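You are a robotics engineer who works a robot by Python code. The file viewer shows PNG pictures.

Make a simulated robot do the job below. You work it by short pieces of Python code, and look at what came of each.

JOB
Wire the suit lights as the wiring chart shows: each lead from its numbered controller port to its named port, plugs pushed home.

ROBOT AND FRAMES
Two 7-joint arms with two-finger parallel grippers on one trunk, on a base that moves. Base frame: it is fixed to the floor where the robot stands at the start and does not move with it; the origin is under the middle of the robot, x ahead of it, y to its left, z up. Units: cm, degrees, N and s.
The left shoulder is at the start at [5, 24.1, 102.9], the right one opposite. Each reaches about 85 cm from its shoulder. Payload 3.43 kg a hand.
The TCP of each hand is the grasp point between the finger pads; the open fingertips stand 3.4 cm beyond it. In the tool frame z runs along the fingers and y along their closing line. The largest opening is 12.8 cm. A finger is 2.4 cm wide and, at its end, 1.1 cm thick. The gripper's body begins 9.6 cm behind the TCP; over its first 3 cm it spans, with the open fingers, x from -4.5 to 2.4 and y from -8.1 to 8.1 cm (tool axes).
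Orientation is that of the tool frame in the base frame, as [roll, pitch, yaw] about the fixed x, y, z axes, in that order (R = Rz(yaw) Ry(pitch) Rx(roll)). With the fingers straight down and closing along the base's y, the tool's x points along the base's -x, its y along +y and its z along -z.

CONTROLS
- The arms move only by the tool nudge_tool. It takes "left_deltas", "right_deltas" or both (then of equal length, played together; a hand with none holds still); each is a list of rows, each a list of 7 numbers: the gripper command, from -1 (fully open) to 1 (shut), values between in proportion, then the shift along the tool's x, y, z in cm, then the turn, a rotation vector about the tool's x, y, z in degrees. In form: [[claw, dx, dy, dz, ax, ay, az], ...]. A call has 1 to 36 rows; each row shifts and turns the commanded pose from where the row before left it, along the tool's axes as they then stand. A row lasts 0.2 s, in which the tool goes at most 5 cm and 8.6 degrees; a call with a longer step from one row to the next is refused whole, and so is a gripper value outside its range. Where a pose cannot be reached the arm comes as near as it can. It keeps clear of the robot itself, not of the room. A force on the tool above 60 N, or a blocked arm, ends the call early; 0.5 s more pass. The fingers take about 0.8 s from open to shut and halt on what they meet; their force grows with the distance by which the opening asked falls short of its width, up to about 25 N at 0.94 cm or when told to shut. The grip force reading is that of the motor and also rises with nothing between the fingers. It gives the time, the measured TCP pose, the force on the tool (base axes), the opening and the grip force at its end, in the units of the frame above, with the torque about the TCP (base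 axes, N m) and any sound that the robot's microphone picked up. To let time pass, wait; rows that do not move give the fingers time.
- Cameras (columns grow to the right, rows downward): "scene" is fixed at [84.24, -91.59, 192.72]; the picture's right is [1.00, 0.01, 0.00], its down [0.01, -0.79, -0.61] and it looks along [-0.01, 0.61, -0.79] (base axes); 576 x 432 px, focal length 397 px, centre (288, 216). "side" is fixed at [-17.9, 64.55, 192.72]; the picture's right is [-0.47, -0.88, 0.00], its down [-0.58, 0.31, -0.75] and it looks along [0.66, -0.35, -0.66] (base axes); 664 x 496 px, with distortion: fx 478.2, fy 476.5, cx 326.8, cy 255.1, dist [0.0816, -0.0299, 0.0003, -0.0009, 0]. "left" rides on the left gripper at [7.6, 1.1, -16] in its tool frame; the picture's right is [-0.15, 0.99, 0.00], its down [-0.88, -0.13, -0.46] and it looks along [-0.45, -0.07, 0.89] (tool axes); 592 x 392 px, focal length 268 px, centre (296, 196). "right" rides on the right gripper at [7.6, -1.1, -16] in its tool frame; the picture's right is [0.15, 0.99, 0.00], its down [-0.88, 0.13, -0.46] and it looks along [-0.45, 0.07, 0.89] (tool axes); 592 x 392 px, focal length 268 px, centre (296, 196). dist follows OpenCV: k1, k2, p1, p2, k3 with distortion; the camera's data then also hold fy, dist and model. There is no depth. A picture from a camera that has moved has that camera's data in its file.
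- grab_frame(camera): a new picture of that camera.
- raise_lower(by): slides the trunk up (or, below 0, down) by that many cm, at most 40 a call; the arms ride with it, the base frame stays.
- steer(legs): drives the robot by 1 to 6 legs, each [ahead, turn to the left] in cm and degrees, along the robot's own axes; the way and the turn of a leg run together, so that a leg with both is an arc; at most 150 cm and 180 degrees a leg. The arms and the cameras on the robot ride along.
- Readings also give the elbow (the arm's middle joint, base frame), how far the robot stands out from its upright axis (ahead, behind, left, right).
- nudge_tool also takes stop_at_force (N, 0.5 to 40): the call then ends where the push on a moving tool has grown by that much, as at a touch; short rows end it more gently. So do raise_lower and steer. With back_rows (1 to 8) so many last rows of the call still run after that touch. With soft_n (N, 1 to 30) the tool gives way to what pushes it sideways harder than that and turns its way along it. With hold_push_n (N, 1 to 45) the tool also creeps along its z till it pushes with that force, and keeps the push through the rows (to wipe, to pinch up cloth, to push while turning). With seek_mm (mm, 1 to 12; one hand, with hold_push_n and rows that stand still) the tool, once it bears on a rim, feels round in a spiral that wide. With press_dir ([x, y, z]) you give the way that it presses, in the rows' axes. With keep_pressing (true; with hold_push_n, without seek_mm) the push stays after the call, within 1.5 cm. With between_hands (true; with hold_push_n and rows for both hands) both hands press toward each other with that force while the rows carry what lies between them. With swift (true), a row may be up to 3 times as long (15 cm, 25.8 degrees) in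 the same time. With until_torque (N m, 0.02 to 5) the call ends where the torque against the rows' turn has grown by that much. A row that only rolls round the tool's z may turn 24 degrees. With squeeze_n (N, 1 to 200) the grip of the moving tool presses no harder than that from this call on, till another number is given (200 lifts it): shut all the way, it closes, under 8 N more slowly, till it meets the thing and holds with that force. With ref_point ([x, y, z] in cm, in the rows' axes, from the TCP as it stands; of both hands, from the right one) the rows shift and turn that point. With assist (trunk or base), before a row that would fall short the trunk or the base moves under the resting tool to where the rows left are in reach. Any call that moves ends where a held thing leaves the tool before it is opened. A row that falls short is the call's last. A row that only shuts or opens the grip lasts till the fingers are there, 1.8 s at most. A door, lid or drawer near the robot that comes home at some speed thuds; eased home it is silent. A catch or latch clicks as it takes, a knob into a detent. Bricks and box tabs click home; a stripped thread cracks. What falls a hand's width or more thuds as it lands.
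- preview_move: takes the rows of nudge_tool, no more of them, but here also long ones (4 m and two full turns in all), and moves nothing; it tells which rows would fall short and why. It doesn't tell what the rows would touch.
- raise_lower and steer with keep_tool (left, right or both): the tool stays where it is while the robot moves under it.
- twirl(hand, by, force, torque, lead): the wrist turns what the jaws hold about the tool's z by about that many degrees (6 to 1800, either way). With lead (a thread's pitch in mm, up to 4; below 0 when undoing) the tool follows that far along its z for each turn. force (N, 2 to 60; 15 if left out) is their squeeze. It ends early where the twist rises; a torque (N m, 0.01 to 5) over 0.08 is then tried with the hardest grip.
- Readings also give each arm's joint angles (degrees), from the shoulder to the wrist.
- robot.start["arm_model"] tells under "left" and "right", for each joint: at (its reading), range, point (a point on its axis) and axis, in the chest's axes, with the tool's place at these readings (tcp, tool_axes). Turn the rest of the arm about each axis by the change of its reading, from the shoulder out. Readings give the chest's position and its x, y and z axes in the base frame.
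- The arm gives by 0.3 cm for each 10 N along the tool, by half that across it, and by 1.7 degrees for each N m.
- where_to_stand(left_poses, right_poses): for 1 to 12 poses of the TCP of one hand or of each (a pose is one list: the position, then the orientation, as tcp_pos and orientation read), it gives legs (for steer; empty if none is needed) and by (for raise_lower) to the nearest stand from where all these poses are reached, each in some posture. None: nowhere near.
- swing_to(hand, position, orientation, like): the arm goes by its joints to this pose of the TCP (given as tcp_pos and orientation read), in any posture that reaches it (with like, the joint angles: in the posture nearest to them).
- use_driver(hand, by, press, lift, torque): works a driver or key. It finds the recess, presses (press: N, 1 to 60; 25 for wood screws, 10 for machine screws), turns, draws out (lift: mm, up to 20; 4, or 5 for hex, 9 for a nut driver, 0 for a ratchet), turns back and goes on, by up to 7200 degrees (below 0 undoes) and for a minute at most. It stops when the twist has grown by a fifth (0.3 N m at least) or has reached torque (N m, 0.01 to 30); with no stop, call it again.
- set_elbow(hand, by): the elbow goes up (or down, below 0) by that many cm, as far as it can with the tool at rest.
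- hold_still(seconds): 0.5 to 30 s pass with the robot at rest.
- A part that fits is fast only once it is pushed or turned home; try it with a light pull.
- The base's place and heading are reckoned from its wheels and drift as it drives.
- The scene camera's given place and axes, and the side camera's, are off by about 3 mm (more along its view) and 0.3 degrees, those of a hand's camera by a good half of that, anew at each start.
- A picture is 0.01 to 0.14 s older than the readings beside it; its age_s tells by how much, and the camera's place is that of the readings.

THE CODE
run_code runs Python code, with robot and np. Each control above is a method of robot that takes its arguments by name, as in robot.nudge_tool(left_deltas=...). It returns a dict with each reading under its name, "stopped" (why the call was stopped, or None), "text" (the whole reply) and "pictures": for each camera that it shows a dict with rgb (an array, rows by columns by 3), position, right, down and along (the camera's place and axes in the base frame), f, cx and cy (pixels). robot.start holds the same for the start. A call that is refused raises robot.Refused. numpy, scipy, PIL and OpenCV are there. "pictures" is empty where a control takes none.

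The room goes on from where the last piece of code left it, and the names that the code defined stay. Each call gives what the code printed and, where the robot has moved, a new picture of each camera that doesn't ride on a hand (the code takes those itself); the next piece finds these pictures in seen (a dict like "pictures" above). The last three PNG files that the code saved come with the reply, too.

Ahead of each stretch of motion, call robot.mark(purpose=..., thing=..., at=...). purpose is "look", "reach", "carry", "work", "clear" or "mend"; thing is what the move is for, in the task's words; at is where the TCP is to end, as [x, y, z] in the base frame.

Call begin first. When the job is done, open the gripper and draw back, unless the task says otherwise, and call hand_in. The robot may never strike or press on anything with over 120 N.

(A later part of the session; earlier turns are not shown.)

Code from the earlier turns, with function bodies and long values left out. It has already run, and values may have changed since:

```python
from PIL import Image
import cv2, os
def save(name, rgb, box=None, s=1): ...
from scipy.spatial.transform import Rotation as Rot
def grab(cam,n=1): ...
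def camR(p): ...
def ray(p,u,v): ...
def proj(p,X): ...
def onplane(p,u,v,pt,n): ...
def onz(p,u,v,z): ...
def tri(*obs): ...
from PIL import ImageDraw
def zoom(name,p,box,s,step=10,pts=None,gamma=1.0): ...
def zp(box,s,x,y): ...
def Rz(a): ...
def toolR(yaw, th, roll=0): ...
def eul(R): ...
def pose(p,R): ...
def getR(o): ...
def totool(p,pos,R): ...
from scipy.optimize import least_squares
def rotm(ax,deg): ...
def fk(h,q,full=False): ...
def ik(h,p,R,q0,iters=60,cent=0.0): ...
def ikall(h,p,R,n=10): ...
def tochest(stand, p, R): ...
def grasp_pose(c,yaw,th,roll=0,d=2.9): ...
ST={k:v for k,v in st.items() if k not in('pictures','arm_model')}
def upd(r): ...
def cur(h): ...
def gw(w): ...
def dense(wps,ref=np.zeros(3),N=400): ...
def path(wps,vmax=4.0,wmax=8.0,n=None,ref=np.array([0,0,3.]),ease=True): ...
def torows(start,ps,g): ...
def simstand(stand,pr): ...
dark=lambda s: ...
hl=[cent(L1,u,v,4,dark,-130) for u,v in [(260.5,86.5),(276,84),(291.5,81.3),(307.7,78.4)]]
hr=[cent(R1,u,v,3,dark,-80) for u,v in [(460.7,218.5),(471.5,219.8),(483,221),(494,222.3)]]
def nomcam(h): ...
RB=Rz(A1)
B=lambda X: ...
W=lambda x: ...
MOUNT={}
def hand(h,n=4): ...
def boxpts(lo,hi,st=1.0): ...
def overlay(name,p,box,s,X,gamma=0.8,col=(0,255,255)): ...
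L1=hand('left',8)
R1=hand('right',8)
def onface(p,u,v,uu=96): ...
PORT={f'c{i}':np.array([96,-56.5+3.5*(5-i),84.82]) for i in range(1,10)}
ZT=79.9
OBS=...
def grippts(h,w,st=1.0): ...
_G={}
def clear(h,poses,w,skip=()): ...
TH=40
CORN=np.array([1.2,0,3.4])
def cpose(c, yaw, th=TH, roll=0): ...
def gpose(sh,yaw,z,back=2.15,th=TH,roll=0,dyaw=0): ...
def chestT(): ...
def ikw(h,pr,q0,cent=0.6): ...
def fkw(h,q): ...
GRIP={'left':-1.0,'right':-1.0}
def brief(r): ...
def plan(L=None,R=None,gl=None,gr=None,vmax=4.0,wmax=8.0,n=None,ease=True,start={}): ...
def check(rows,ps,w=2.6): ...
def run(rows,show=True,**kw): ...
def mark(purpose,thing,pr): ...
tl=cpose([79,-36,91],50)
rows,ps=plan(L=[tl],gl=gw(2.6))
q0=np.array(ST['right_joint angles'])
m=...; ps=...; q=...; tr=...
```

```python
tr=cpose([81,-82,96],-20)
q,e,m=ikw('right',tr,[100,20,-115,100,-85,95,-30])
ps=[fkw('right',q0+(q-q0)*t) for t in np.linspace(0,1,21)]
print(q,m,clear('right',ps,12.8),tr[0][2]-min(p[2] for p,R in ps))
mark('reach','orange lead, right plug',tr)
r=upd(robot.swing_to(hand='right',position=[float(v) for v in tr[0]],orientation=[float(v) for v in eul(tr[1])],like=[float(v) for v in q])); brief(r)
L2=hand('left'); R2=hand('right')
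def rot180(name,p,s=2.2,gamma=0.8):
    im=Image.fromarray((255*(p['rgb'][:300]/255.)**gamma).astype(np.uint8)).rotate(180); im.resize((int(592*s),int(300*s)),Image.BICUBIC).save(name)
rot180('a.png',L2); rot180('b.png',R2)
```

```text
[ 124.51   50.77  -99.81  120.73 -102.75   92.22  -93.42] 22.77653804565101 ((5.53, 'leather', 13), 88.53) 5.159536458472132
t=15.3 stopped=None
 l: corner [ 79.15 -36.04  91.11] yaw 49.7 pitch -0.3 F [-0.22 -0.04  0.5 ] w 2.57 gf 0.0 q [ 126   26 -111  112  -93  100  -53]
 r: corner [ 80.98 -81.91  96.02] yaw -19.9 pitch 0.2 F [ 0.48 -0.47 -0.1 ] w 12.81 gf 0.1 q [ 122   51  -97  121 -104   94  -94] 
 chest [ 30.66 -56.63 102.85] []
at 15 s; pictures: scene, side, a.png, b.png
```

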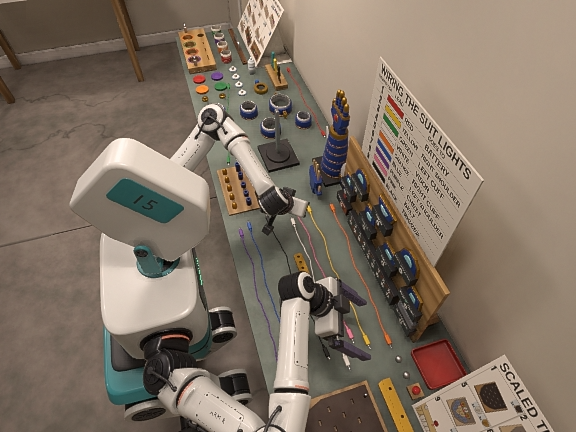

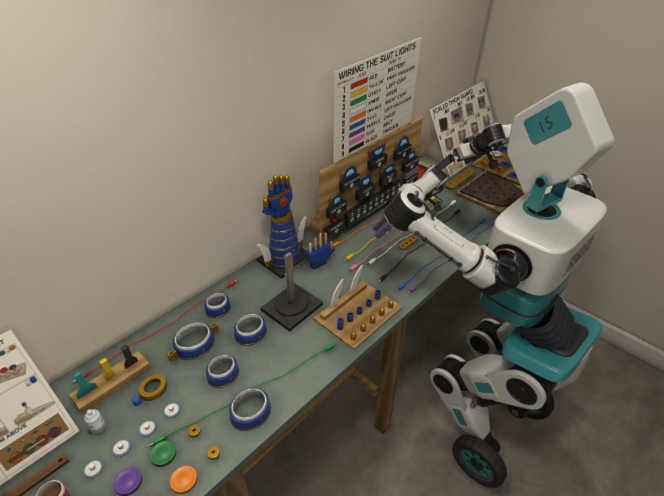

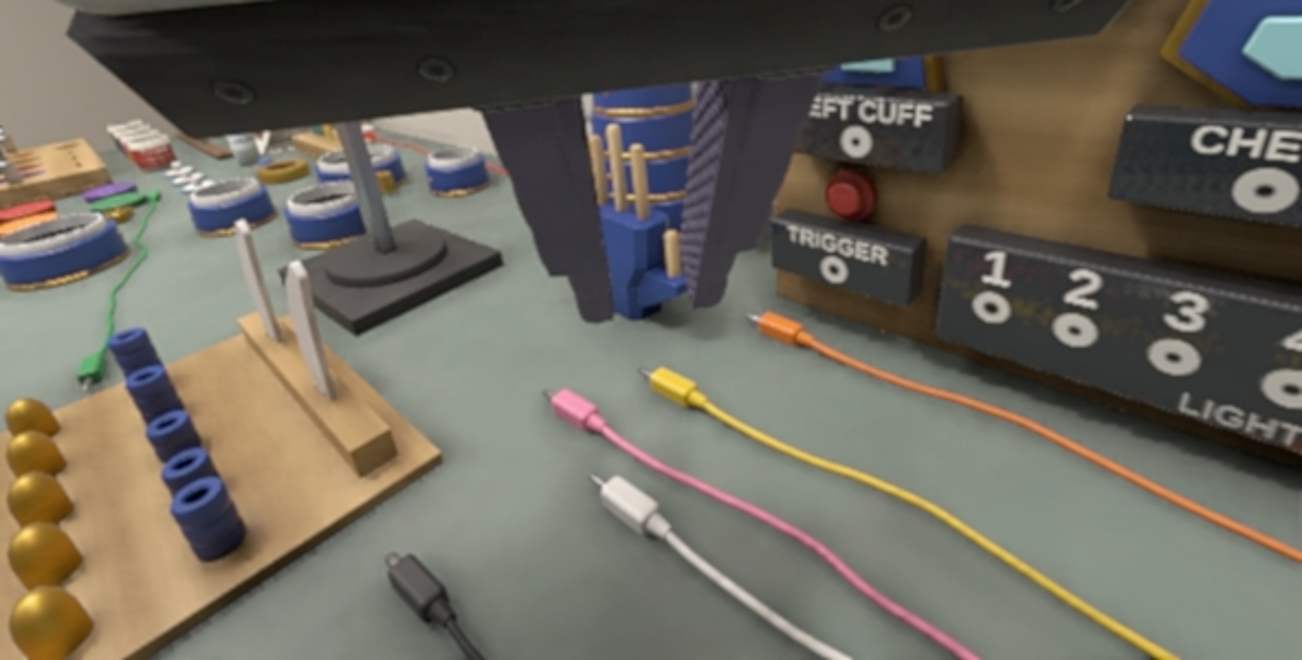

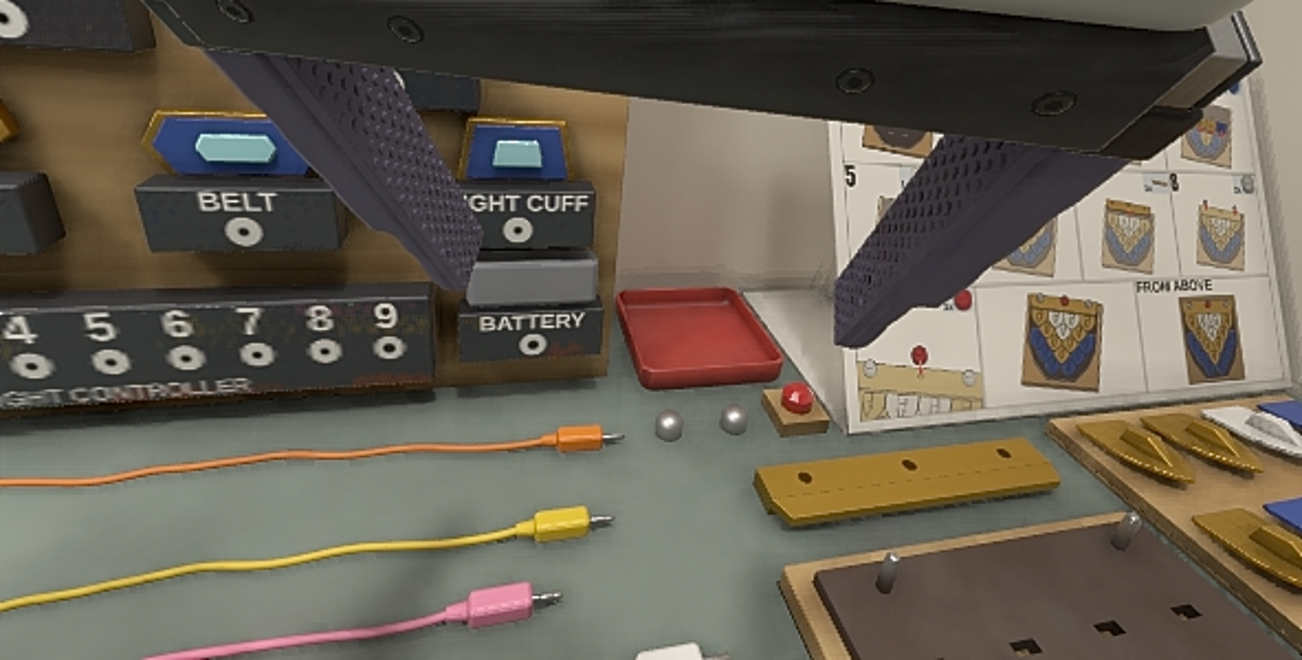

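```python
from scipy.optimize import minimize
from scipy.spatial import ConvexHull
REF={'orange':(235,115,45),'yellow':(220,180,40),'pink':(230,115,150),'blue':(50,85,170),'purple':(110,60,150),'red':(200,45,40),'green':(40,140,65)}
def lab(rgb): return cv2.cvtColor(rgb.astype(np.float32)/255,cv2.COLOR_RGB2Lab)
def cmask(p,col):
    if 'lab' not in p: p['lab']=lab(p['rgb'])
    Lb=p['lab']; Lc=Lb[...,0]; ab=Lb[...,1:]
    if col=='white': return np.clip((Lc-58)/12,0,1)*np.clip((22-np.linalg.norm(ab,axis=2))/6,0,1)
    if col=='black': return np.clip((38-Lc)/12,0,1)*np.clip((14-np.linalg.norm(ab,axis=2))/5,0,1)
    r=lab(np.array([[REF[col]]],np.uint8))[0,0,1:]; t=np.array([-4.,5.]); d=r-t; n=np.linalg.norm(d); d/=n
    x=(ab-t)@d; y=np.abs((ab-t)@np.array([-d[1],d[0]]))
    return np.clip((x/n-0.22)/0.4,0,1)*np.clip((0.42*x+6-y)/5,0,1)
DIM=dict(L=2.6,w=1.2,h=1.2,pin=1.3)
def plugparts(D=None):
    D=D or DIM; L,w,h=D['L'],D['w']/2,D['h']/2; c=0.12
    body=[[x,sy*(w-a),sz*(h-b)] for x in (0,-L) for sy in(1,-1) for sz in(1,-1) for a,b in((0,c),(c,0))]
    cs=[(np.cos(t),np.sin(t)) for t in np.linspace(0,2*np.pi,10,endpoint=False)]
    rel=[[x,r*a,r*b] for x,r in((-L,0.4),(-L-1.0,0.28)) for a,b in cs]
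    pin=[[x,r*a,r*b] for x,r in((0,0.175),(D['pin']-0.1,0.175),(D['pin'],0.08)) for a,b in cs]
    return np.array(body),np.array(rel),np.array(pin)
def sil(p,parts,o,R,box,ss=4):
    im=np.zeros(((box[3]-box[1])*ss,(box[2]-box[0])*ss),np.uint8)
    for P_ in parts:
        uv=(proj(p,P_@R.T+o)-[box[0],box[1]]+0.5)*ss-0.5
        cv2.fillConvexPoly(im,cv2.convexHull(np.round(uv*16).astype(np.int32)),255,cv2.LINE_8,4)
    return cv2.GaussianBlur(cv2.resize(im.astype(np.float32)/255,(box[2]-box[0],box[3]-box[1]),interpolation=cv2.INTER_AREA),(0,0),0.7)
def winfor(p,o,R,m=9):
    b,r,pn=plugparts(); uv=proj(p,np.vstack([b,r,pn])@R.T+o); H,Wd=p['rgb'].shape[:2]
    return (max(int(uv[:,0].min())-m,0),max(int(uv[:,1].min())-m,0),min(int(uv[:,0].max())+m,Wd),min(int(uv[:,1].max())+m,H))
def outline(p,o,R,s=8,m=16,flip=True,gamma=0.75,extra=None):
    box=winfor(p,o,R,m); im=zoom(None,p,box,s,0,gamma=gamma,pts=extra); d=ImageDraw.Draw(im)
    for P_ in plugparts():
        uv=(proj(p,P_@R.T+o)-[box[0],box[1]]+0.5)*s; hl=uv[ConvexHull(uv).vertices]
        d.line([tuple(x) for x in np.vstack([hl,hl[:1]])],fill=(0,255,255))
    return im.rotate(180) if flip else im
def montage(name,ims,Wm=1400):
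    x=y=0;hh=0;pos=[]
    for im in ims:
        if x+im.width>Wm and x>0: x=0;y+=hh+4;hh=0
        pos.append((x,y)); x+=im.width+4; hh=max(hh,im.height)
    M=Image.new('RGB',(max(a+im.width for (a,b),im in zip(pos,ims)),y+hh))
    for a,im in zip(pos,ims): M.paste(im,a)
    M.save(name)
def fitplug(ps,col,sh,yaw,z=None,free=False):
    z=ZT+DIM['h']/2 if z is None else z
    x0=np.array([sh[0],sh[1],yaw/10,z,DIM['L'],DIM['w'],DIM['h']])
    for rep in range(2):
        boxes=[winfor(p,W([x0[0],x0[1],x0[3]]),RB@Rz(x0[2]*10)) for p in ps]
        ms=[cmask(p,col)[b[1]:b[3],b[0]:b[2]] for p,b in zip(ps,boxes)]
        nf=7 if free==2 else 4 if free else 3
        def res(y):
            x=np.r_[y,x0[nf:]]; b,r,_=plugparts(dict(L=x[4],w=x[5],h=x[6],pin=1.3))
            return np.concatenate([(sil(p,[b,r],W([x[0],x[1],x[3]]),RB@Rz(x[2]*10),bx)-m).ravel() for p,bx,m in zip(ps,boxes,ms)])
        f=lambda y:(res(y)**2).sum()
        o=minimize(f,x0[:nf],method='Nelder-Mead',options=dict(initial_simplex=np.vstack([x0[:nf],x0[:nf]+np.eye(nf)*(0.4 if rep==0 else 0.12)]),xatol=0.005,fatol=0.01,maxiter=900))
        x0[:nf]=o.x
    ims=[outline(p,W([x0[0],x0[1],x0[3]]),RB@Rz(x0[2]*10)) for p in ps]
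    return np.array([x0[0],x0[1],x0[3]]),x0[2]*10,x0[4:],ims
def ringfit(p,X,Rr=0.85):
    # centre of the light ring nearest to the board-frame point X
    uv=proj(p,W(X))[0]; t=np.linspace(0,2*np.pi,32,endpoint=False); g=p['rgb'].astype(np.float32).mean(2)
    from scipy.ndimage import map_coordinates
    def smp(c,r): 
        q=proj(p,W(np.stack([np.full(32,X[0]),c[0]+r*np.cos(t),c[1]+r*np.sin(t)],1))); return map_coordinates(g,[q[:,1],q[:,0]],order=1,mode='nearest')
    def sc(c): return -(smp(c,Rr*0.55).mean()+smp(c,Rr*0.85).mean()-smp(c,Rr*1.15).mean()-smp(c,0.1).mean())
    best=min(([X[1]+a,X[2]+b] for a in np.arange(-.9,.91,.15) for b in np.arange(-.6,.61,.15)),key=sc)
    o=minimize(sc,best,method='Nelder-Mead',options=dict(initial_simplex=np.vstack([best,best+np.eye(2)*0.08]),xatol=0.003))
    Y=np.array([X[0],*o.x]); return Y,proj(p,W(Y))[0],-o.fun
allims=[]
for ps,col,sh,yw in [([L1,R1,R2],'yellow',[85.6,-81.2],-88),([L1,R1,R2],'pink',[81.8,-78],-88),([L1,R2],'orange',[91.4,-82.5],-88),([L1,R1,L2],'yellow',[85.8,-28.4],88),([L1,R1,L2],'pink',[81.2,-25.5],90)]:
    s,y,d,ims=fitplug(ps,col,sh,yw,free=2); print(col,s,round(y,1),d); allims+=ims
montage('a.png',allims)
OB={}
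for nm,p,ks in (('L1',L1,['c1','c2','c3','c4','c5','c6','c7','c8','chest','belt']),('L2',L2,['c1','c2','c3','trig','Lcuff','chest']),('R2',R2,['c4','c5','c6','c7','c8','c9','belt','Rcuff','batt'])):
    for k in ks:
        Y,uv,s=ringfit(p,PORT[k]); OB.setdefault(k,[]).append((p,*uv)); print(nm,k,Y,round(s))
for k,o in OB.items():
    if len(o)>1: X,e=tri(*o); print(k,B(X),e)
```

```text
yellow [ 85.78 -81.25  81.22] -88.1 [2.77 1.02 0.99]
pink [ 82.02 -78.24  81.26] -89.2 [2.66 0.96 1.12]
orange [ 91.47 -82.81  81.3 ] -90.0 [3.05 0.67 1.26]
yellow [ 85.77 -28.91  80.95] 88.4 [2.92 1.06 0.87]
pink [ 81.17 -25.79  80.98] 88.4 [3.4  1.13 0.63]
L1 c1 [ 96.   -42.56  84.88] 111
L1 c2 [ 96.   -46.04  84.89] 97
L1 c3 [ 96.   -49.54  84.88] 97
L1 c4 [ 96.   -53.01  84.85] 90
L1 c5 [ 96.   -56.5   84.83] 92
L1 c6 [ 96.   -60.    84.84] 87
L1 c7 [ 96.   -63.48  84.85] 79
L1 c8 [ 96.   -66.98  84.81] 70
L1 chest [ 96.   -50.52  92.58] 146
L1 belt [ 96.   -63.94  92.55] 124
L2 c1 [ 96.   -42.66  85.06] 226
L2 c2 [ 96.   -46.12  85.06] 214
L2 c3 [ 96.   -49.58  85.07] 208
L2 trig [ 96.   -34.31  84.74] 200
L2 Lcuff [ 96.   -35.27  92.64] 203
L2 chest [ 96.   -50.54  92.7 ] 233
R2 c4 [ 96.   -53.52  85.4 ] 227
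R2 c5 [ 96.   -56.95  85.4 ] 233
R2 c6 [ 96.   -60.38  85.38] 225
R2 c7 [ 96.   -63.83  85.37] 230
R2 c8 [ 96.   -67.26  85.34] 226
R2 c9 [ 96.   -70.71  85.35] 229
R2 belt [ 96.   -64.32  92.93] 243
R2 Rcuff [ 96.   -78.11  92.88] 249
R2 batt [ 96.   -79.07  85.01] 244
c1 [ 95.82 -42.65  85.16] [0.05, 0.05]
c2 [ 95.82 -46.1   85.17] [0.03, 0.03]
c3 [ 95.81 -49.55  85.17] [0.02, 0.02]
c4 [ 96.15 -53.14  85.04] [0.27, 0.27]
c5 [ 96.14 -56.62  85.04] [0.26, 0.26]
c6 [ 96.12 -60.11  85.05] [0.25, 0.25]
c7 [ 96.12 -63.59  85.04] [0.24, 0.24]
c8 [ 96.1  -67.07  85.03] [0.24, 0.24]
chest [ 95.86 -50.52  92.74] [0.01, 0.01]
belt [ 96.16 -64.09  92.65] [0.23, 0.23]
at 15 s; pictures: none, as the robot has not moved
```

View /workdir/runs/start0/a.png

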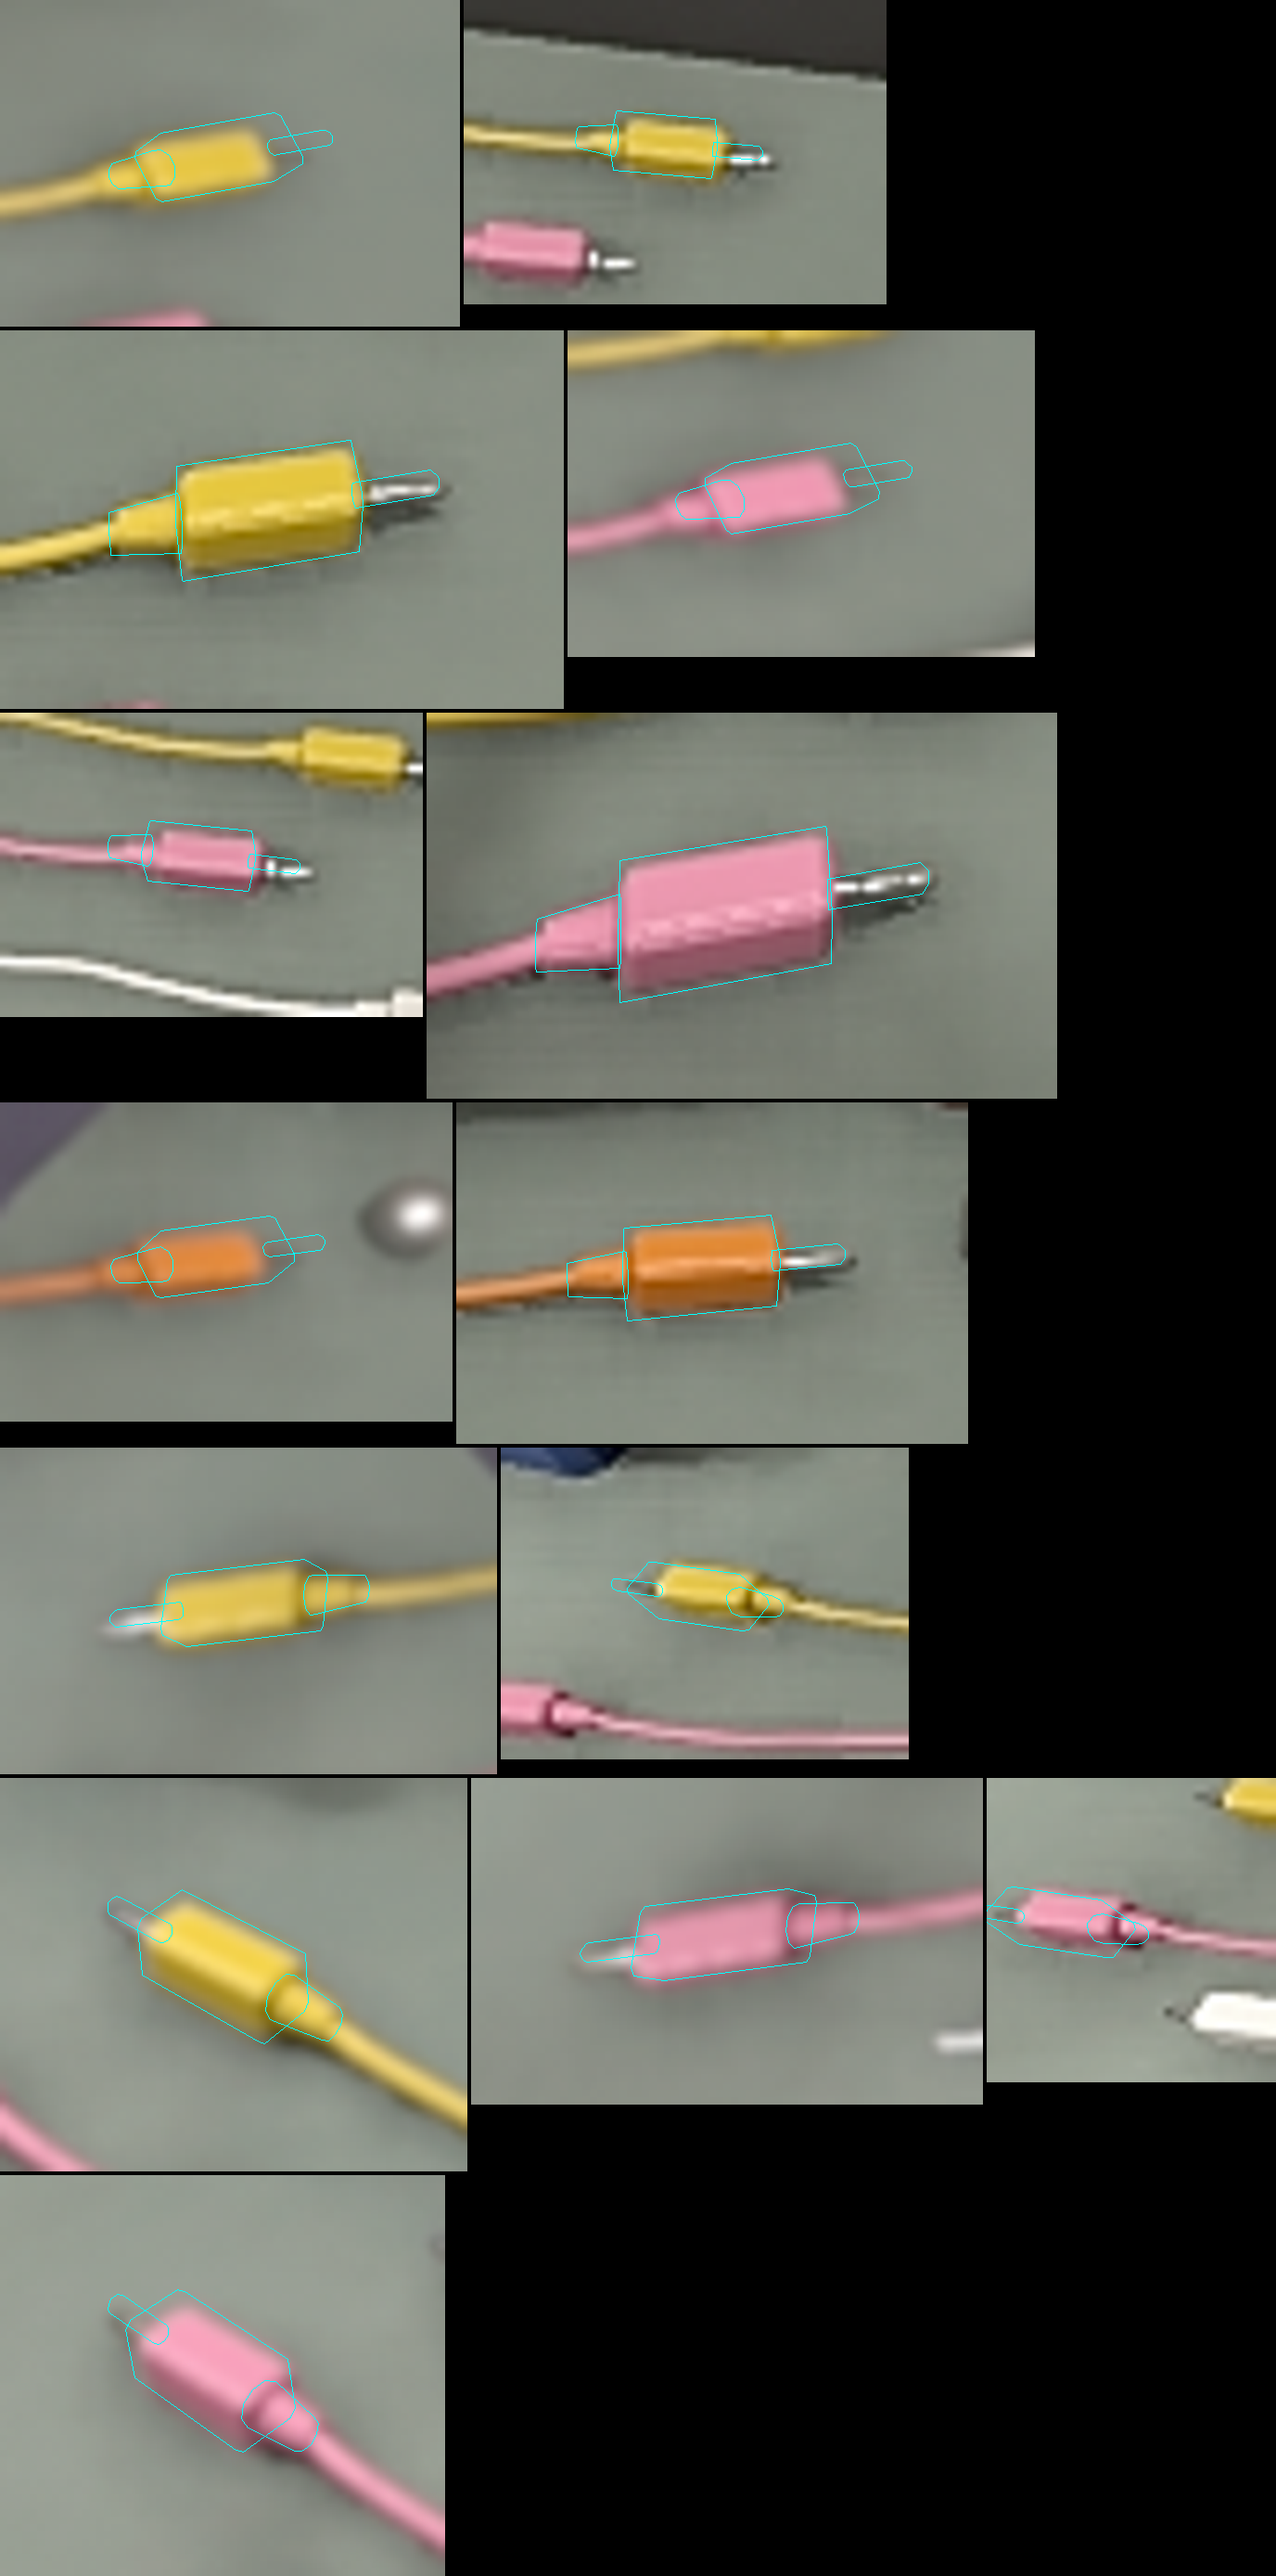

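```python
np.set_printoptions(precision=3,suppress=True,linewidth=150)
for h in ('left','right'):
    q=totool(grab(h),*cur(h)); print(h,q['position'],q['right'],q['down'],q['along'])
    print('  fk-tcp',cur(h)[1].T@(fkw(h,ST[h+'_joint angles'])[0]-cur(h)[0]),np.degrees(Rot.from_matrix(cur(h)[1].T@fkw(h,ST[h+'_joint angles'])[1]).as_rotvec()))
np.set_printoptions(precision=2,suppress=True,linewidth=150)
FC={'left':[((1.13,-6.4,3.4),(211.8,168.8)),((-1.13,-6.4,3.4),(219.3,194.5)),((1.13,6.4,3.4),(381,144)),((-1.13,6.4,3.4),(381,172.5))],
    'right':[((1.13,-6.4,3.4),(212.3,142.5)),((-1.13,-6.4,3.4),(212.2,171.5)),((1.13,6.4,3.4),(379.3,167.5)),((-1.13,6.4,3.4),(372.3,193.5))]}
for i in range(4): OB[f'hole{i}']=[(L1,*hl[i]),(R1,*hr[i])]
PT0={k:(PORT[k] if k in PORT else np.array([76.2,-54+2.2*int(k[-1]),80.3])) for k in OB}
for h in MOUNT: MOUNT[h]['R0']=MOUNT[h]['R'].copy()
def camfrom(tool,h,pos,Rm,cx=295.5,cy=195.5):
    C=Rm@tool[1].T; return dict(position=tool[0]+tool[1]@pos,right=C[0],down=C[1],along=C[2],f=267.8,cx=cx,cy=cy)
def bundle(verbose=True):
    keys=[k for k in OB if k[0]!='c' or k=='chest']; pics=[]
    for k in OB:
        for p,u,v in OB[k]:
            if not any(p is q for q in pics): pics.append(p)
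    pid={id(p):i for i,p in enumerate(pics)}
    def unpack(x):
        M={h:(MOUNT[h]['given']+x[6*i:6*i+3],MOUNT[h]['R0']@Rot.from_rotvec(np.radians(x[6*i+3:6*i+6])).as_matrix()) for i,h in enumerate(('left','right'))}
        du,v5,z5,sl,sp,fz=x[12:18]; P={}
        for i in range(1,10): P[f'c{i}']=np.array([96+du+sl*(5-i)*3.5/100,v5+sp*(5-i),z5])
        for j,k in enumerate(keys):
            y=x[18+3*j:21+3*j]; P[k]=PT0[k]+y
            if k in PORT: P[k][0]=96+du+sl*(P[k][1]+56.5)/100+y[0]
        return M,P,x[18+3*len(keys):].reshape(-1,6)
    def res(x):
        M,P,dp=unpack(x); r=[x[0:3]/0.18,x[3:6]/0.2,x[6:9]/0.18,x[9:12]/0.2,[(x[16]-3.5)/0.02,x[17]/0.08],(dp/[.05,.05,.05,.06,.06,.06]).ravel()]
        cams=[camfrom((p['tool'][0]+d[:3],Rot.from_rotvec(np.radians(d[3:])).as_matrix()@p['tool'][1]),p['h'],*M[p['h']]) for p,d in zip(pics,dp)]
        for k in OB:
            for p,u,v in OB[k]: r.append((proj(cams[pid[id(p)]],W(P[k]))[0]-[u,v])/0.3)
        for j,k in enumerate(keys): r.append(x[18+3*j:21+3*j]/([0.01,3,3] if k in PORT else 3))
        for h in FC:
            c=camfrom((np.zeros(3),np.eye(3)),h,*M[h])
            for X,uv in FC[h]: r.append((proj(c,np.array(X)+[0,0,x[17]])[0]-uv)/0.5)
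        return np.concatenate([np.ravel(a) for a in r])
    x0=np.zeros(18+3*len(keys)+6*len(pics)); x0[12:18]=[0,-56.5,85,0,3.5,0]
    o=least_squares(res,x0,loss='soft_l1'); M,P,dp=unpack(o.x)
    if verbose:
        print('rms',np.sqrt((o.fun**2).mean()),'mount',o.x[:12],'board',o.x[12:18],'dp max',np.abs(dp).max(0))
        for h in M: print(h,M[h][0])
        for k in P: print(k,P[k],end='; ')
        print()
    return M,P,o.x
M,PP,xx=bundle()
```

```text
left [  7.727   1.131 -16.05 ] [-0.145  0.989  0.001] [-0.881 -0.129 -0.455] [-0.45  -0.067  0.89 ]
  fk-tcp [ 0.115  0.062 -0.09 ] [-0.022 -0.066 -0.061]
right [  7.512  -1.172 -15.936] [0.146 0.989 0.001] [-0.881  0.13  -0.455] [-0.45   0.066  0.891]
  fk-tcp [-0.006 -0.108  0.026] [0.177 0.066 0.105]
rms 0.42522223264067643 mount [ 0.09  0.02  0.06 -0.13  0.14 -0.06 -0.13  0.15 -0.2   0.03 -0.    0.21] board [  0.26 -56.52  85.03   0.03   3.49  -0.17] dp max [0.05 0.02 0.1  0.01 0.03 0.02]
left [  7.63   1.11 -15.95]
right [  7.57  -1.16 -16.15]
c1 [ 96.26 -42.55  85.03]; c2 [ 96.26 -46.04  85.03]; c3 [ 96.26 -49.53  85.03]; c4 [ 96.26 -53.03  85.03]; c5 [ 96.26 -56.52  85.03]; c6 [ 96.26 -60.02  85.03]; c7 [ 96.26 -63.51  85.03]; c8 [ 96.26 -67.    85.03]; c9 [ 96.26 -70.5   85.03]; chest [ 96.26 -50.53  92.69]; belt [ 96.26 -64.    92.7 ]; trig [ 96.27 -34.11  84.75]; Lcuff [ 96.27 -35.09  92.7 ]; Rcuff [ 96.26 -77.99  92.71]; batt [ 96.25 -78.97  84.73]; hole0 [ 76.28 -54.35  80.73]; hole1 [ 76.26 -52.15  80.7 ]; hole2 [ 76.24 -49.96  80.71]; hole3 [ 76.22 -47.75  80.72];
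at 15 s; pictures: none, as the robot has not moved
```

```python
for p in (L1,R1,L2,R2):
    m=MOUNT[p['h']]; nom=np.array([7.6,1.1 if p['h']=='left' else -1.1,-16]); p['tool']=(p['tool'][0]+p['tool'][1]@(m['given']-nom)/2,p['tool'][1])
for h in MOUNT: MOUNT[h]['given']=np.array([7.6,1.1 if h=='left' else -1.1,-16])
def setcal(M):
    for h in M: MOUNT[h]['pos'],MOUNT[h]['R']=M[h]
def recam(p):
    p.update(camfrom(p['tool'],p['h'],MOUNT[p['h']]['pos'],MOUNT[p['h']]['R'])); return p
def hand(h,n=4):
    p=grab(h,n); m=MOUNT[h]; tp,tR=cur(h)
    R2=camR(p).T@m['R0']; R=Rot.from_matrix([tR,R2]).mean().as_matrix(); p2=np.array(p['position'])-R@m['given']
    q=dict(rgb=p['rgb'],tool=((tp+p2)/2,R),h=h); return recam(q)
M,PP,xx=bundle(); setcal(M)
for p in (L1,R1,L2,R2): recam(p)
for k in PORT:
    if k in PP: PORT[k]=PP[k]
    else: PORT[k][0]=PP['c5'][0]
DIM.update(L=2.6,w=1.1,h=1.05,pin=1.4)
for ps,col,sh,yw in [([L1,R1,R2],'yellow',[85.6,-81.2],-88),([L1,R1,R2],'pink',[81.8,-78],-88),([L1,R1,L2],'yellow',[85.8,-28.4],88),([L1,R2],'orange',[91.4,-82.5],-88)]:
    s,y,d,ims=fitplug(ps,col,sh,yw,free=1); print(col,s,round(y,1))
ZT=80.4
so,yo,d,ims=fitplug([R2],'orange',[91.4,-82.5],-88); print(so,yo)
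g=gpose(so,yo,ZT+2.6,roll=8,dyaw=8); g=(g[0]-0.8*RB[:,0],g[1])
via=cpose([86,-81,87],-62,roll=5)
rows,ps=plan(R=[via,g],gr=gw(2.6))
if check(rows,ps):
    print(clear('right',[gpose(so,yo,ZT+z,roll=8,dyaw=8) for z in (0.35,1,1.5)],2.6))
```

```text
rms 0.4128586907557365 mount [ 0.03  0.01  0.04 -0.12  0.14 -0.12 -0.03 -0.04 -0.17  0.   -0.01  0.16] board [  0.32 -56.56  84.97   0.15   3.5   -0.17] dp max [0.03 0.04 0.11 0.01 0.03 0.02]
left [  7.63   1.11 -15.96]
right [  7.57  -1.14 -16.17]
c1 [ 96.34 -42.55  84.97]; c2 [ 96.33 -46.05  84.97]; c3 [ 96.33 -49.55  84.97]; c4 [ 96.32 -53.06  84.97]; c5 [ 96.32 -56.56  84.97]; c6 [ 96.31 -60.06  84.97]; c7 [ 96.31 -63.56  84.97]; c8 [ 96.3  -67.06  84.97]; c9 [ 96.3  -70.56  84.97]; chest [ 96.33 -50.55  92.66]; belt [ 96.31 -64.06  92.66]; trig [ 96.35 -34.08  84.7 ]; Lcuff [ 96.35 -35.07  92.68]; Rcuff [ 96.29 -78.08  92.67]; batt [ 96.29 -79.06  84.67]; hole0 [ 76.31 -54.37  80.59]; hole1 [ 76.29 -52.16  80.56]; hole2 [ 76.27 -49.96  80.56]; hole3 [ 76.26 -47.75  80.57]; 
yellow [ 86.   -81.33  80.75] -90.2
pink [ 82.34 -78.27  80.67] -88.2
yellow [ 86.03 -28.76  80.8 ] 88.9
orange [ 91.96 -82.93  80.73] -90.3
[ 91.78 -82.98  80.93] -90.38806840297437
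right 10 rows; clear ((0.99, 'Rcuff', 9), 82.67)
every row is in reach
((0.16, 'Rcuff', 2), 80.42)
at 15 s; pictures: scene, side
```

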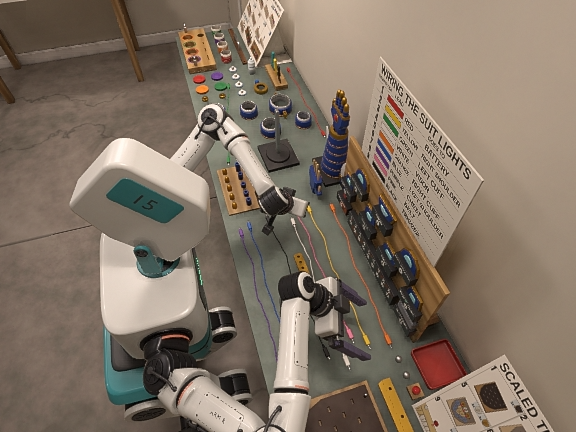

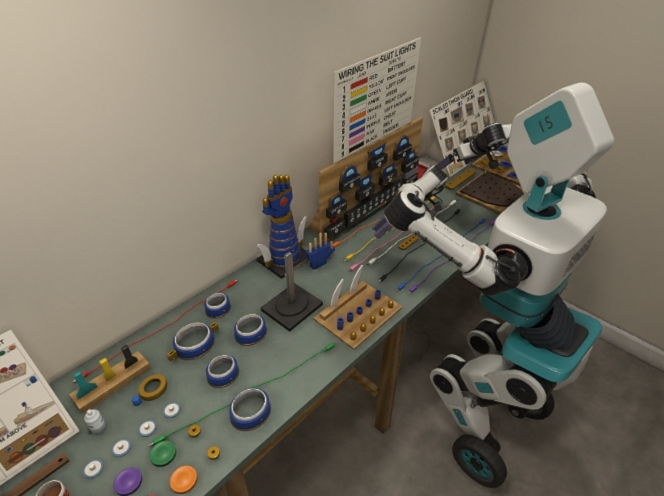

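```python
ZT=80.2
for k in ('chest','belt','Lcuff','Rcuff','Lsh','Rsh','visor','trig'): OBS[k]=(PORT[k]+[-0.05,-4.5,-1.4],PORT[k]+[3,4.5,2.7])
OBS['ctl']=([96.25,-72.8,82],[99,-40.2,88.5]); OBS['battop']=([96.25,-83.5,83],[99,-74.7,91])
so=np.array([91.95,-82.93,80.75]); yo=-90.3
print(clear('right',[gpose(so-[0.3,0,0],yo,ZT+z,roll=9,dyaw=9) for z in (0.35,1,1.5)],2.6))
g=gpose(so-[0.7,0,0],yo,ZT+2.6,roll=9,dyaw=9)
rows,ps=plan(R=[via,g],gr=gw(2.6))
if check(rows,ps):
    mark('reach','orange lead, right plug',g); run(rows)
    R3=hand('right'); rot180('a.png',R3)
    s,y,d,ims=fitplug([R3],'orange',so,yo); print(s,y)
    s,y,d,ims=fitplug([R2,R3],'orange',so,yo,free=1); print(s,y); montage('b.png',ims)
```

```text
((0.88, 'Rcuff', 2), 80.17)
right 10 rows; clear ((1.3, 'Rcuff', 9), 82.42)
every row is in reach
t=17.7 stopped=None
 l: corner [ 79.15 -36.06  91.12] yaw 49.7 pitch -0.3 F [-0.45  0.24 -0.5 ] w 2.57 gf 0.1 q [ 126   26 -111  111  -93  100  -54]
 r: corner [ 91.24 -80.94  82.82] yaw -81.7 pitch -0.3 F [-0.59 -0.55  0.1 ] w 2.63 gf 0.0 q [ 103   14 -110   69 -106  101  -45] 
 chest [ 30.68 -56.56 102.7 ] ["right joints allow a turn about the tool's z of: [220.0, -120.0]"]
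[ 91.81 -82.93  80.73] -90.9741701260996
[ 91.83 -82.93  80.78] -90.56187316178426
at 18 s; pictures: scene, side, a.png, b.png
```

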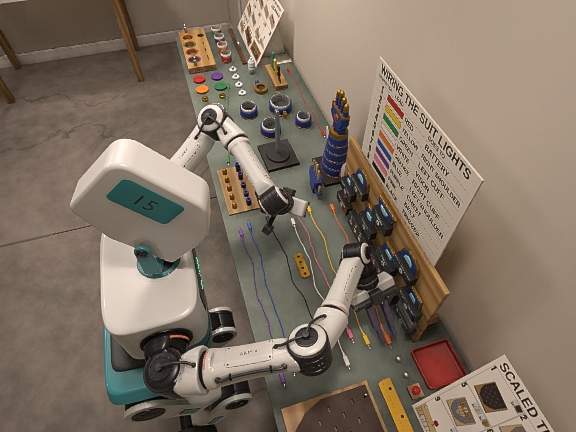

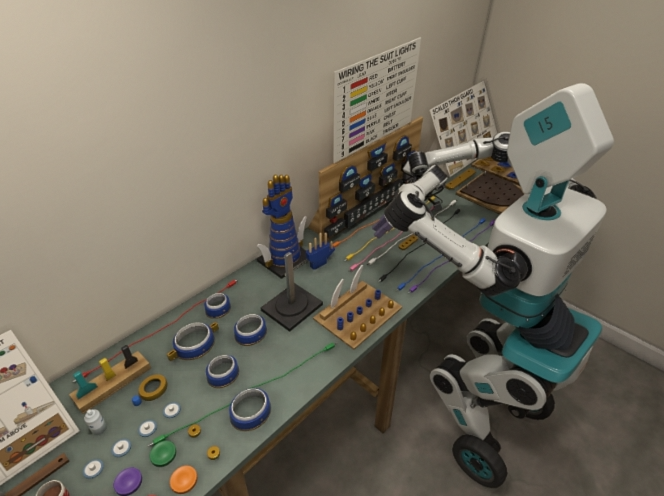

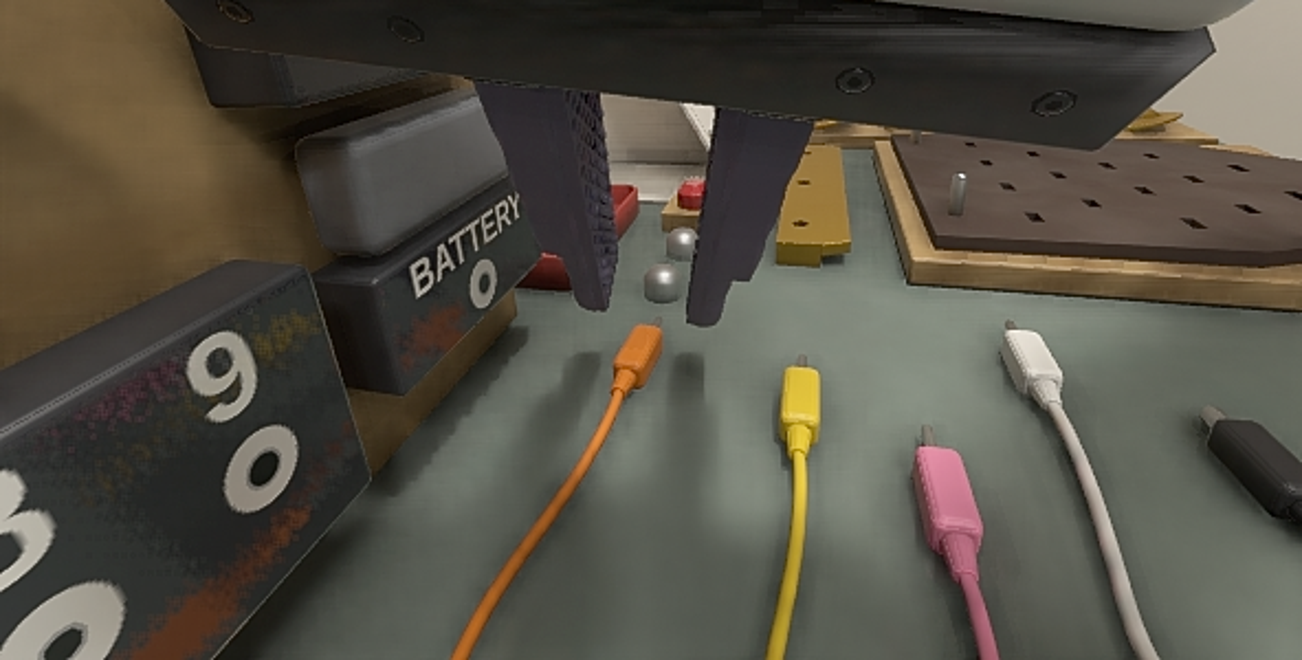

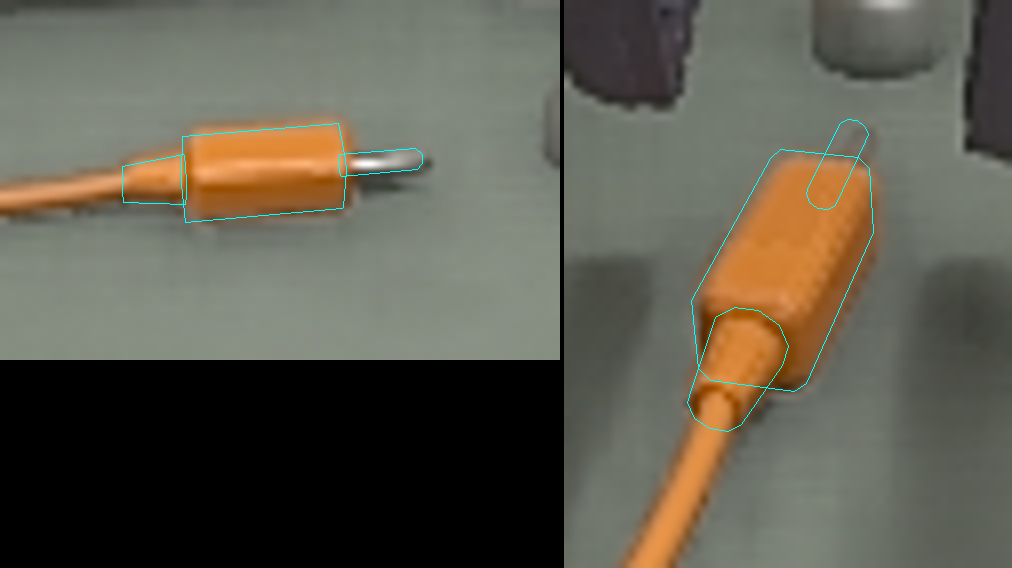

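```python
for k in ('c9','batt'):
    Y,uv,s=ringfit(R3,PORT[k]); print(k,Y,s); OB[k].append((R3,*uv))
M,PP,xx=bundle(); setcal(M)
for p in (L1,R1,L2,R2,R3): recam(p)
for k in PORT:
    if k in PP: PORT[k]=PP[k]
    else: PORT[k][0]=PP['c5'][0]
so,yo,d,ims=fitplug([R2,R3],'orange',so,yo,free=1); print(so,yo)
G=lambda z:gpose(so-[0.15,0,0],yo,z,back=2.2,roll=9,dyaw=9)
ps=[G(z) for z in [82.2,81.6,81.2,81.0]+list(np.arange(80.9,80.1,-0.1))]
ps[0]=(ps[0][0]-0.2*RB[:,0],ps[0][1])
print(clear('right',ps,2.6))
mark('reach','orange lead, right plug',G(80.6))
r=run(dict(right_deltas=torows(cur('right'),ps,GRIP['right'])),stop_at_force=2.5)
R4=hand('right'); 
def near(p,s=6,gamma=0.75,pts=None,half=(70,55)):
    c=proj(p,p['tool'][0]+p['tool'][1]@np.array([0,0,3.6]))[0]; box=(int(c[0])-half[0],int(c[1])-half[1],int(c[0])+half[0],int(c[1])+half[1])
    return zoom(None,p,box,s,0,gamma=gamma,pts=pts).rotate(180)
near(R4).save('a.png')
```

```text
c9 [ 96.3  -70.81  84.84] 200.5692138671875
batt [ 96.29 -79.4   84.54] 154.8125
rms 0.4457971937628062 mount [ 0.01  0.04 -0.03 -0.19  0.07 -0.2  -0.03  0.   -0.28 -0.09 -0.05  0.14] board [  0.22 -56.61  85.04   0.26   3.5   -0.23] dp max [0.02 0.05 0.07 0.02 0.02 0.02]
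left [  7.61   1.14 -16.03]
right [  7.57  -1.1  -16.28]
c1 [ 96.26 -42.63  85.04]; c2 [ 96.25 -46.12  85.04]; c3 [ 96.24 -49.62  85.04]; c4 [ 96.23 -53.12  85.04]; c5 [ 96.22 -56.61  85.04]; c6 [ 96.21 -60.11  85.04]; c7 [ 96.2  -63.61  85.04]; c8 [ 96.19 -67.1   85.04]; c9 [ 96.18 -70.6   85.04]; chest [ 96.23 -50.61  92.72]; belt [ 96.2  -64.09  92.72]; trig [ 96.28 -34.17  84.76]; Lcuff [ 96.28 -35.16  92.72]; Rcuff [ 96.16 -78.09  92.73]; batt [ 96.16 -79.07  84.74]; hole0 [ 76.25 -54.41  80.64]; hole1 [ 76.23 -52.2   80.6 ]; hole2 [ 76.22 -50.    80.6 ]; hole3 [ 76.21 -47.79  80.61]; 
[ 91.83 -82.98  80.76] -91.02238035054586
((0.74, 'Rcuff', 12), 79.72)
t=20.9 stopped=stopped in row 13 (right hand): the force on the tool changed by as much as was asked; the commanded pose now lies on the row's line, as far along as the tool got
 l: corner [ 79.15 -36.04  91.11] yaw 49.7 pitch -0.3 F [ 0.73 -0.02 -0.7 ] w 2.57 gf 0.0 q [ 126   26 -111  111  -93  100  -54]
 r: corner [ 91.68 -80.72  80.28] yaw -81.7 pitch 0.1 F [0.49 0.89 0.6 ] w 2.59 gf 0.0 q [ 101   14 -111   68 -108   99  -44] 
 chest [ 30.68 -56.56 102.7 ] ["right joints allow a turn about the tool's z of: [220.0, -130.0]", "stopped in row 13 (right hand): the force on the tool changed by as much as was asked; the commanded pose now lies on the row's line, as far along as the tool got"]
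at 21 s; pictures: scene, side, a.png
```

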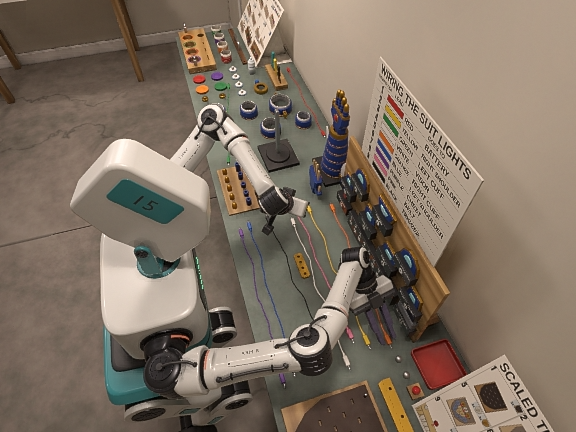

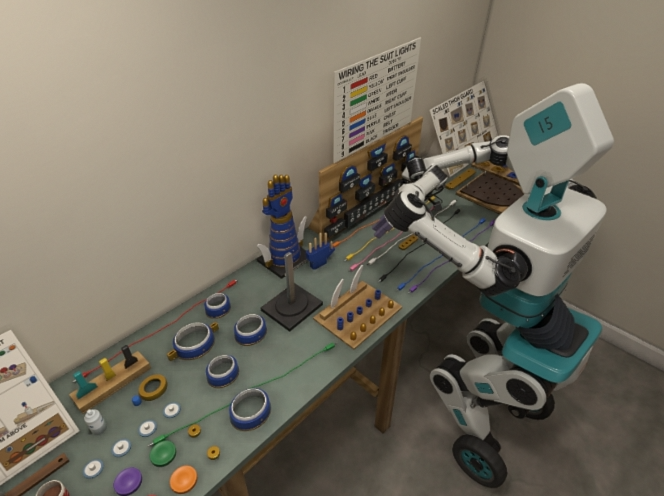

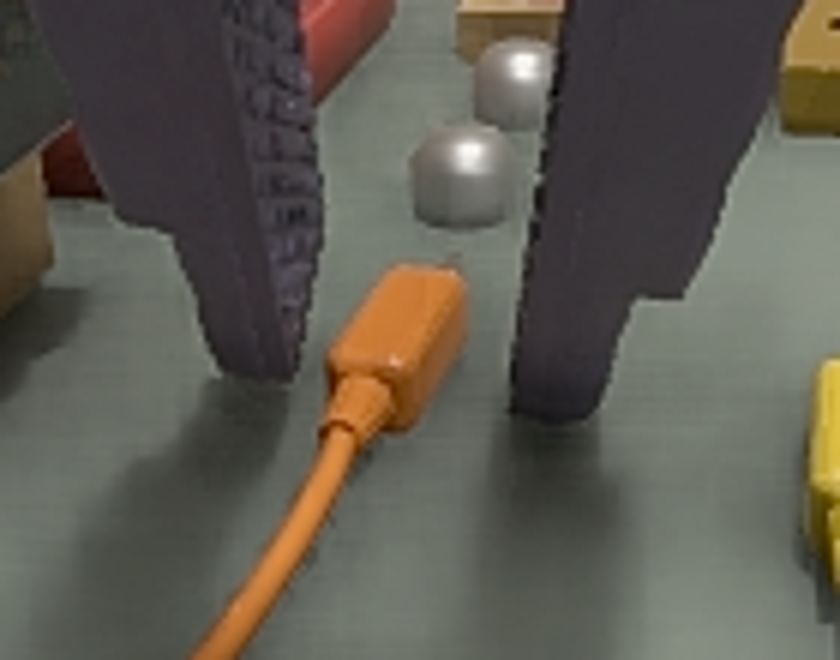

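```python
mark('reach','orange lead, right plug',cur('right'))
r=run(dict(right_deltas=[[1,0,0,0,0,0,0]]))
R5=hand('right',6); near(R5,9,half=(50,45)).save('a.png')
```

```text
t=21.7 stopped=None
 l: corner [ 79.15 -36.04  91.12] yaw 49.7 pitch -0.3 F [-0.01  0.32  0.1 ] w 2.57 gf 0.0 q [ 126   26 -111  111  -93  100  -54]
 r: corner [ 91.68 -80.7   80.3 ] yaw -81.6 pitch 0.1 F [-1.04 -0.3   1.2 ] w 1.1 gf 25.3 q [ 101   14 -111   68 -108   99  -44] 
 chest [ 30.68 -56.56 102.7 ] ["right joints allow a turn about the tool's z of: [220.0, -130.0]"]
at 22 s; pictures: scene, side, a.png
```

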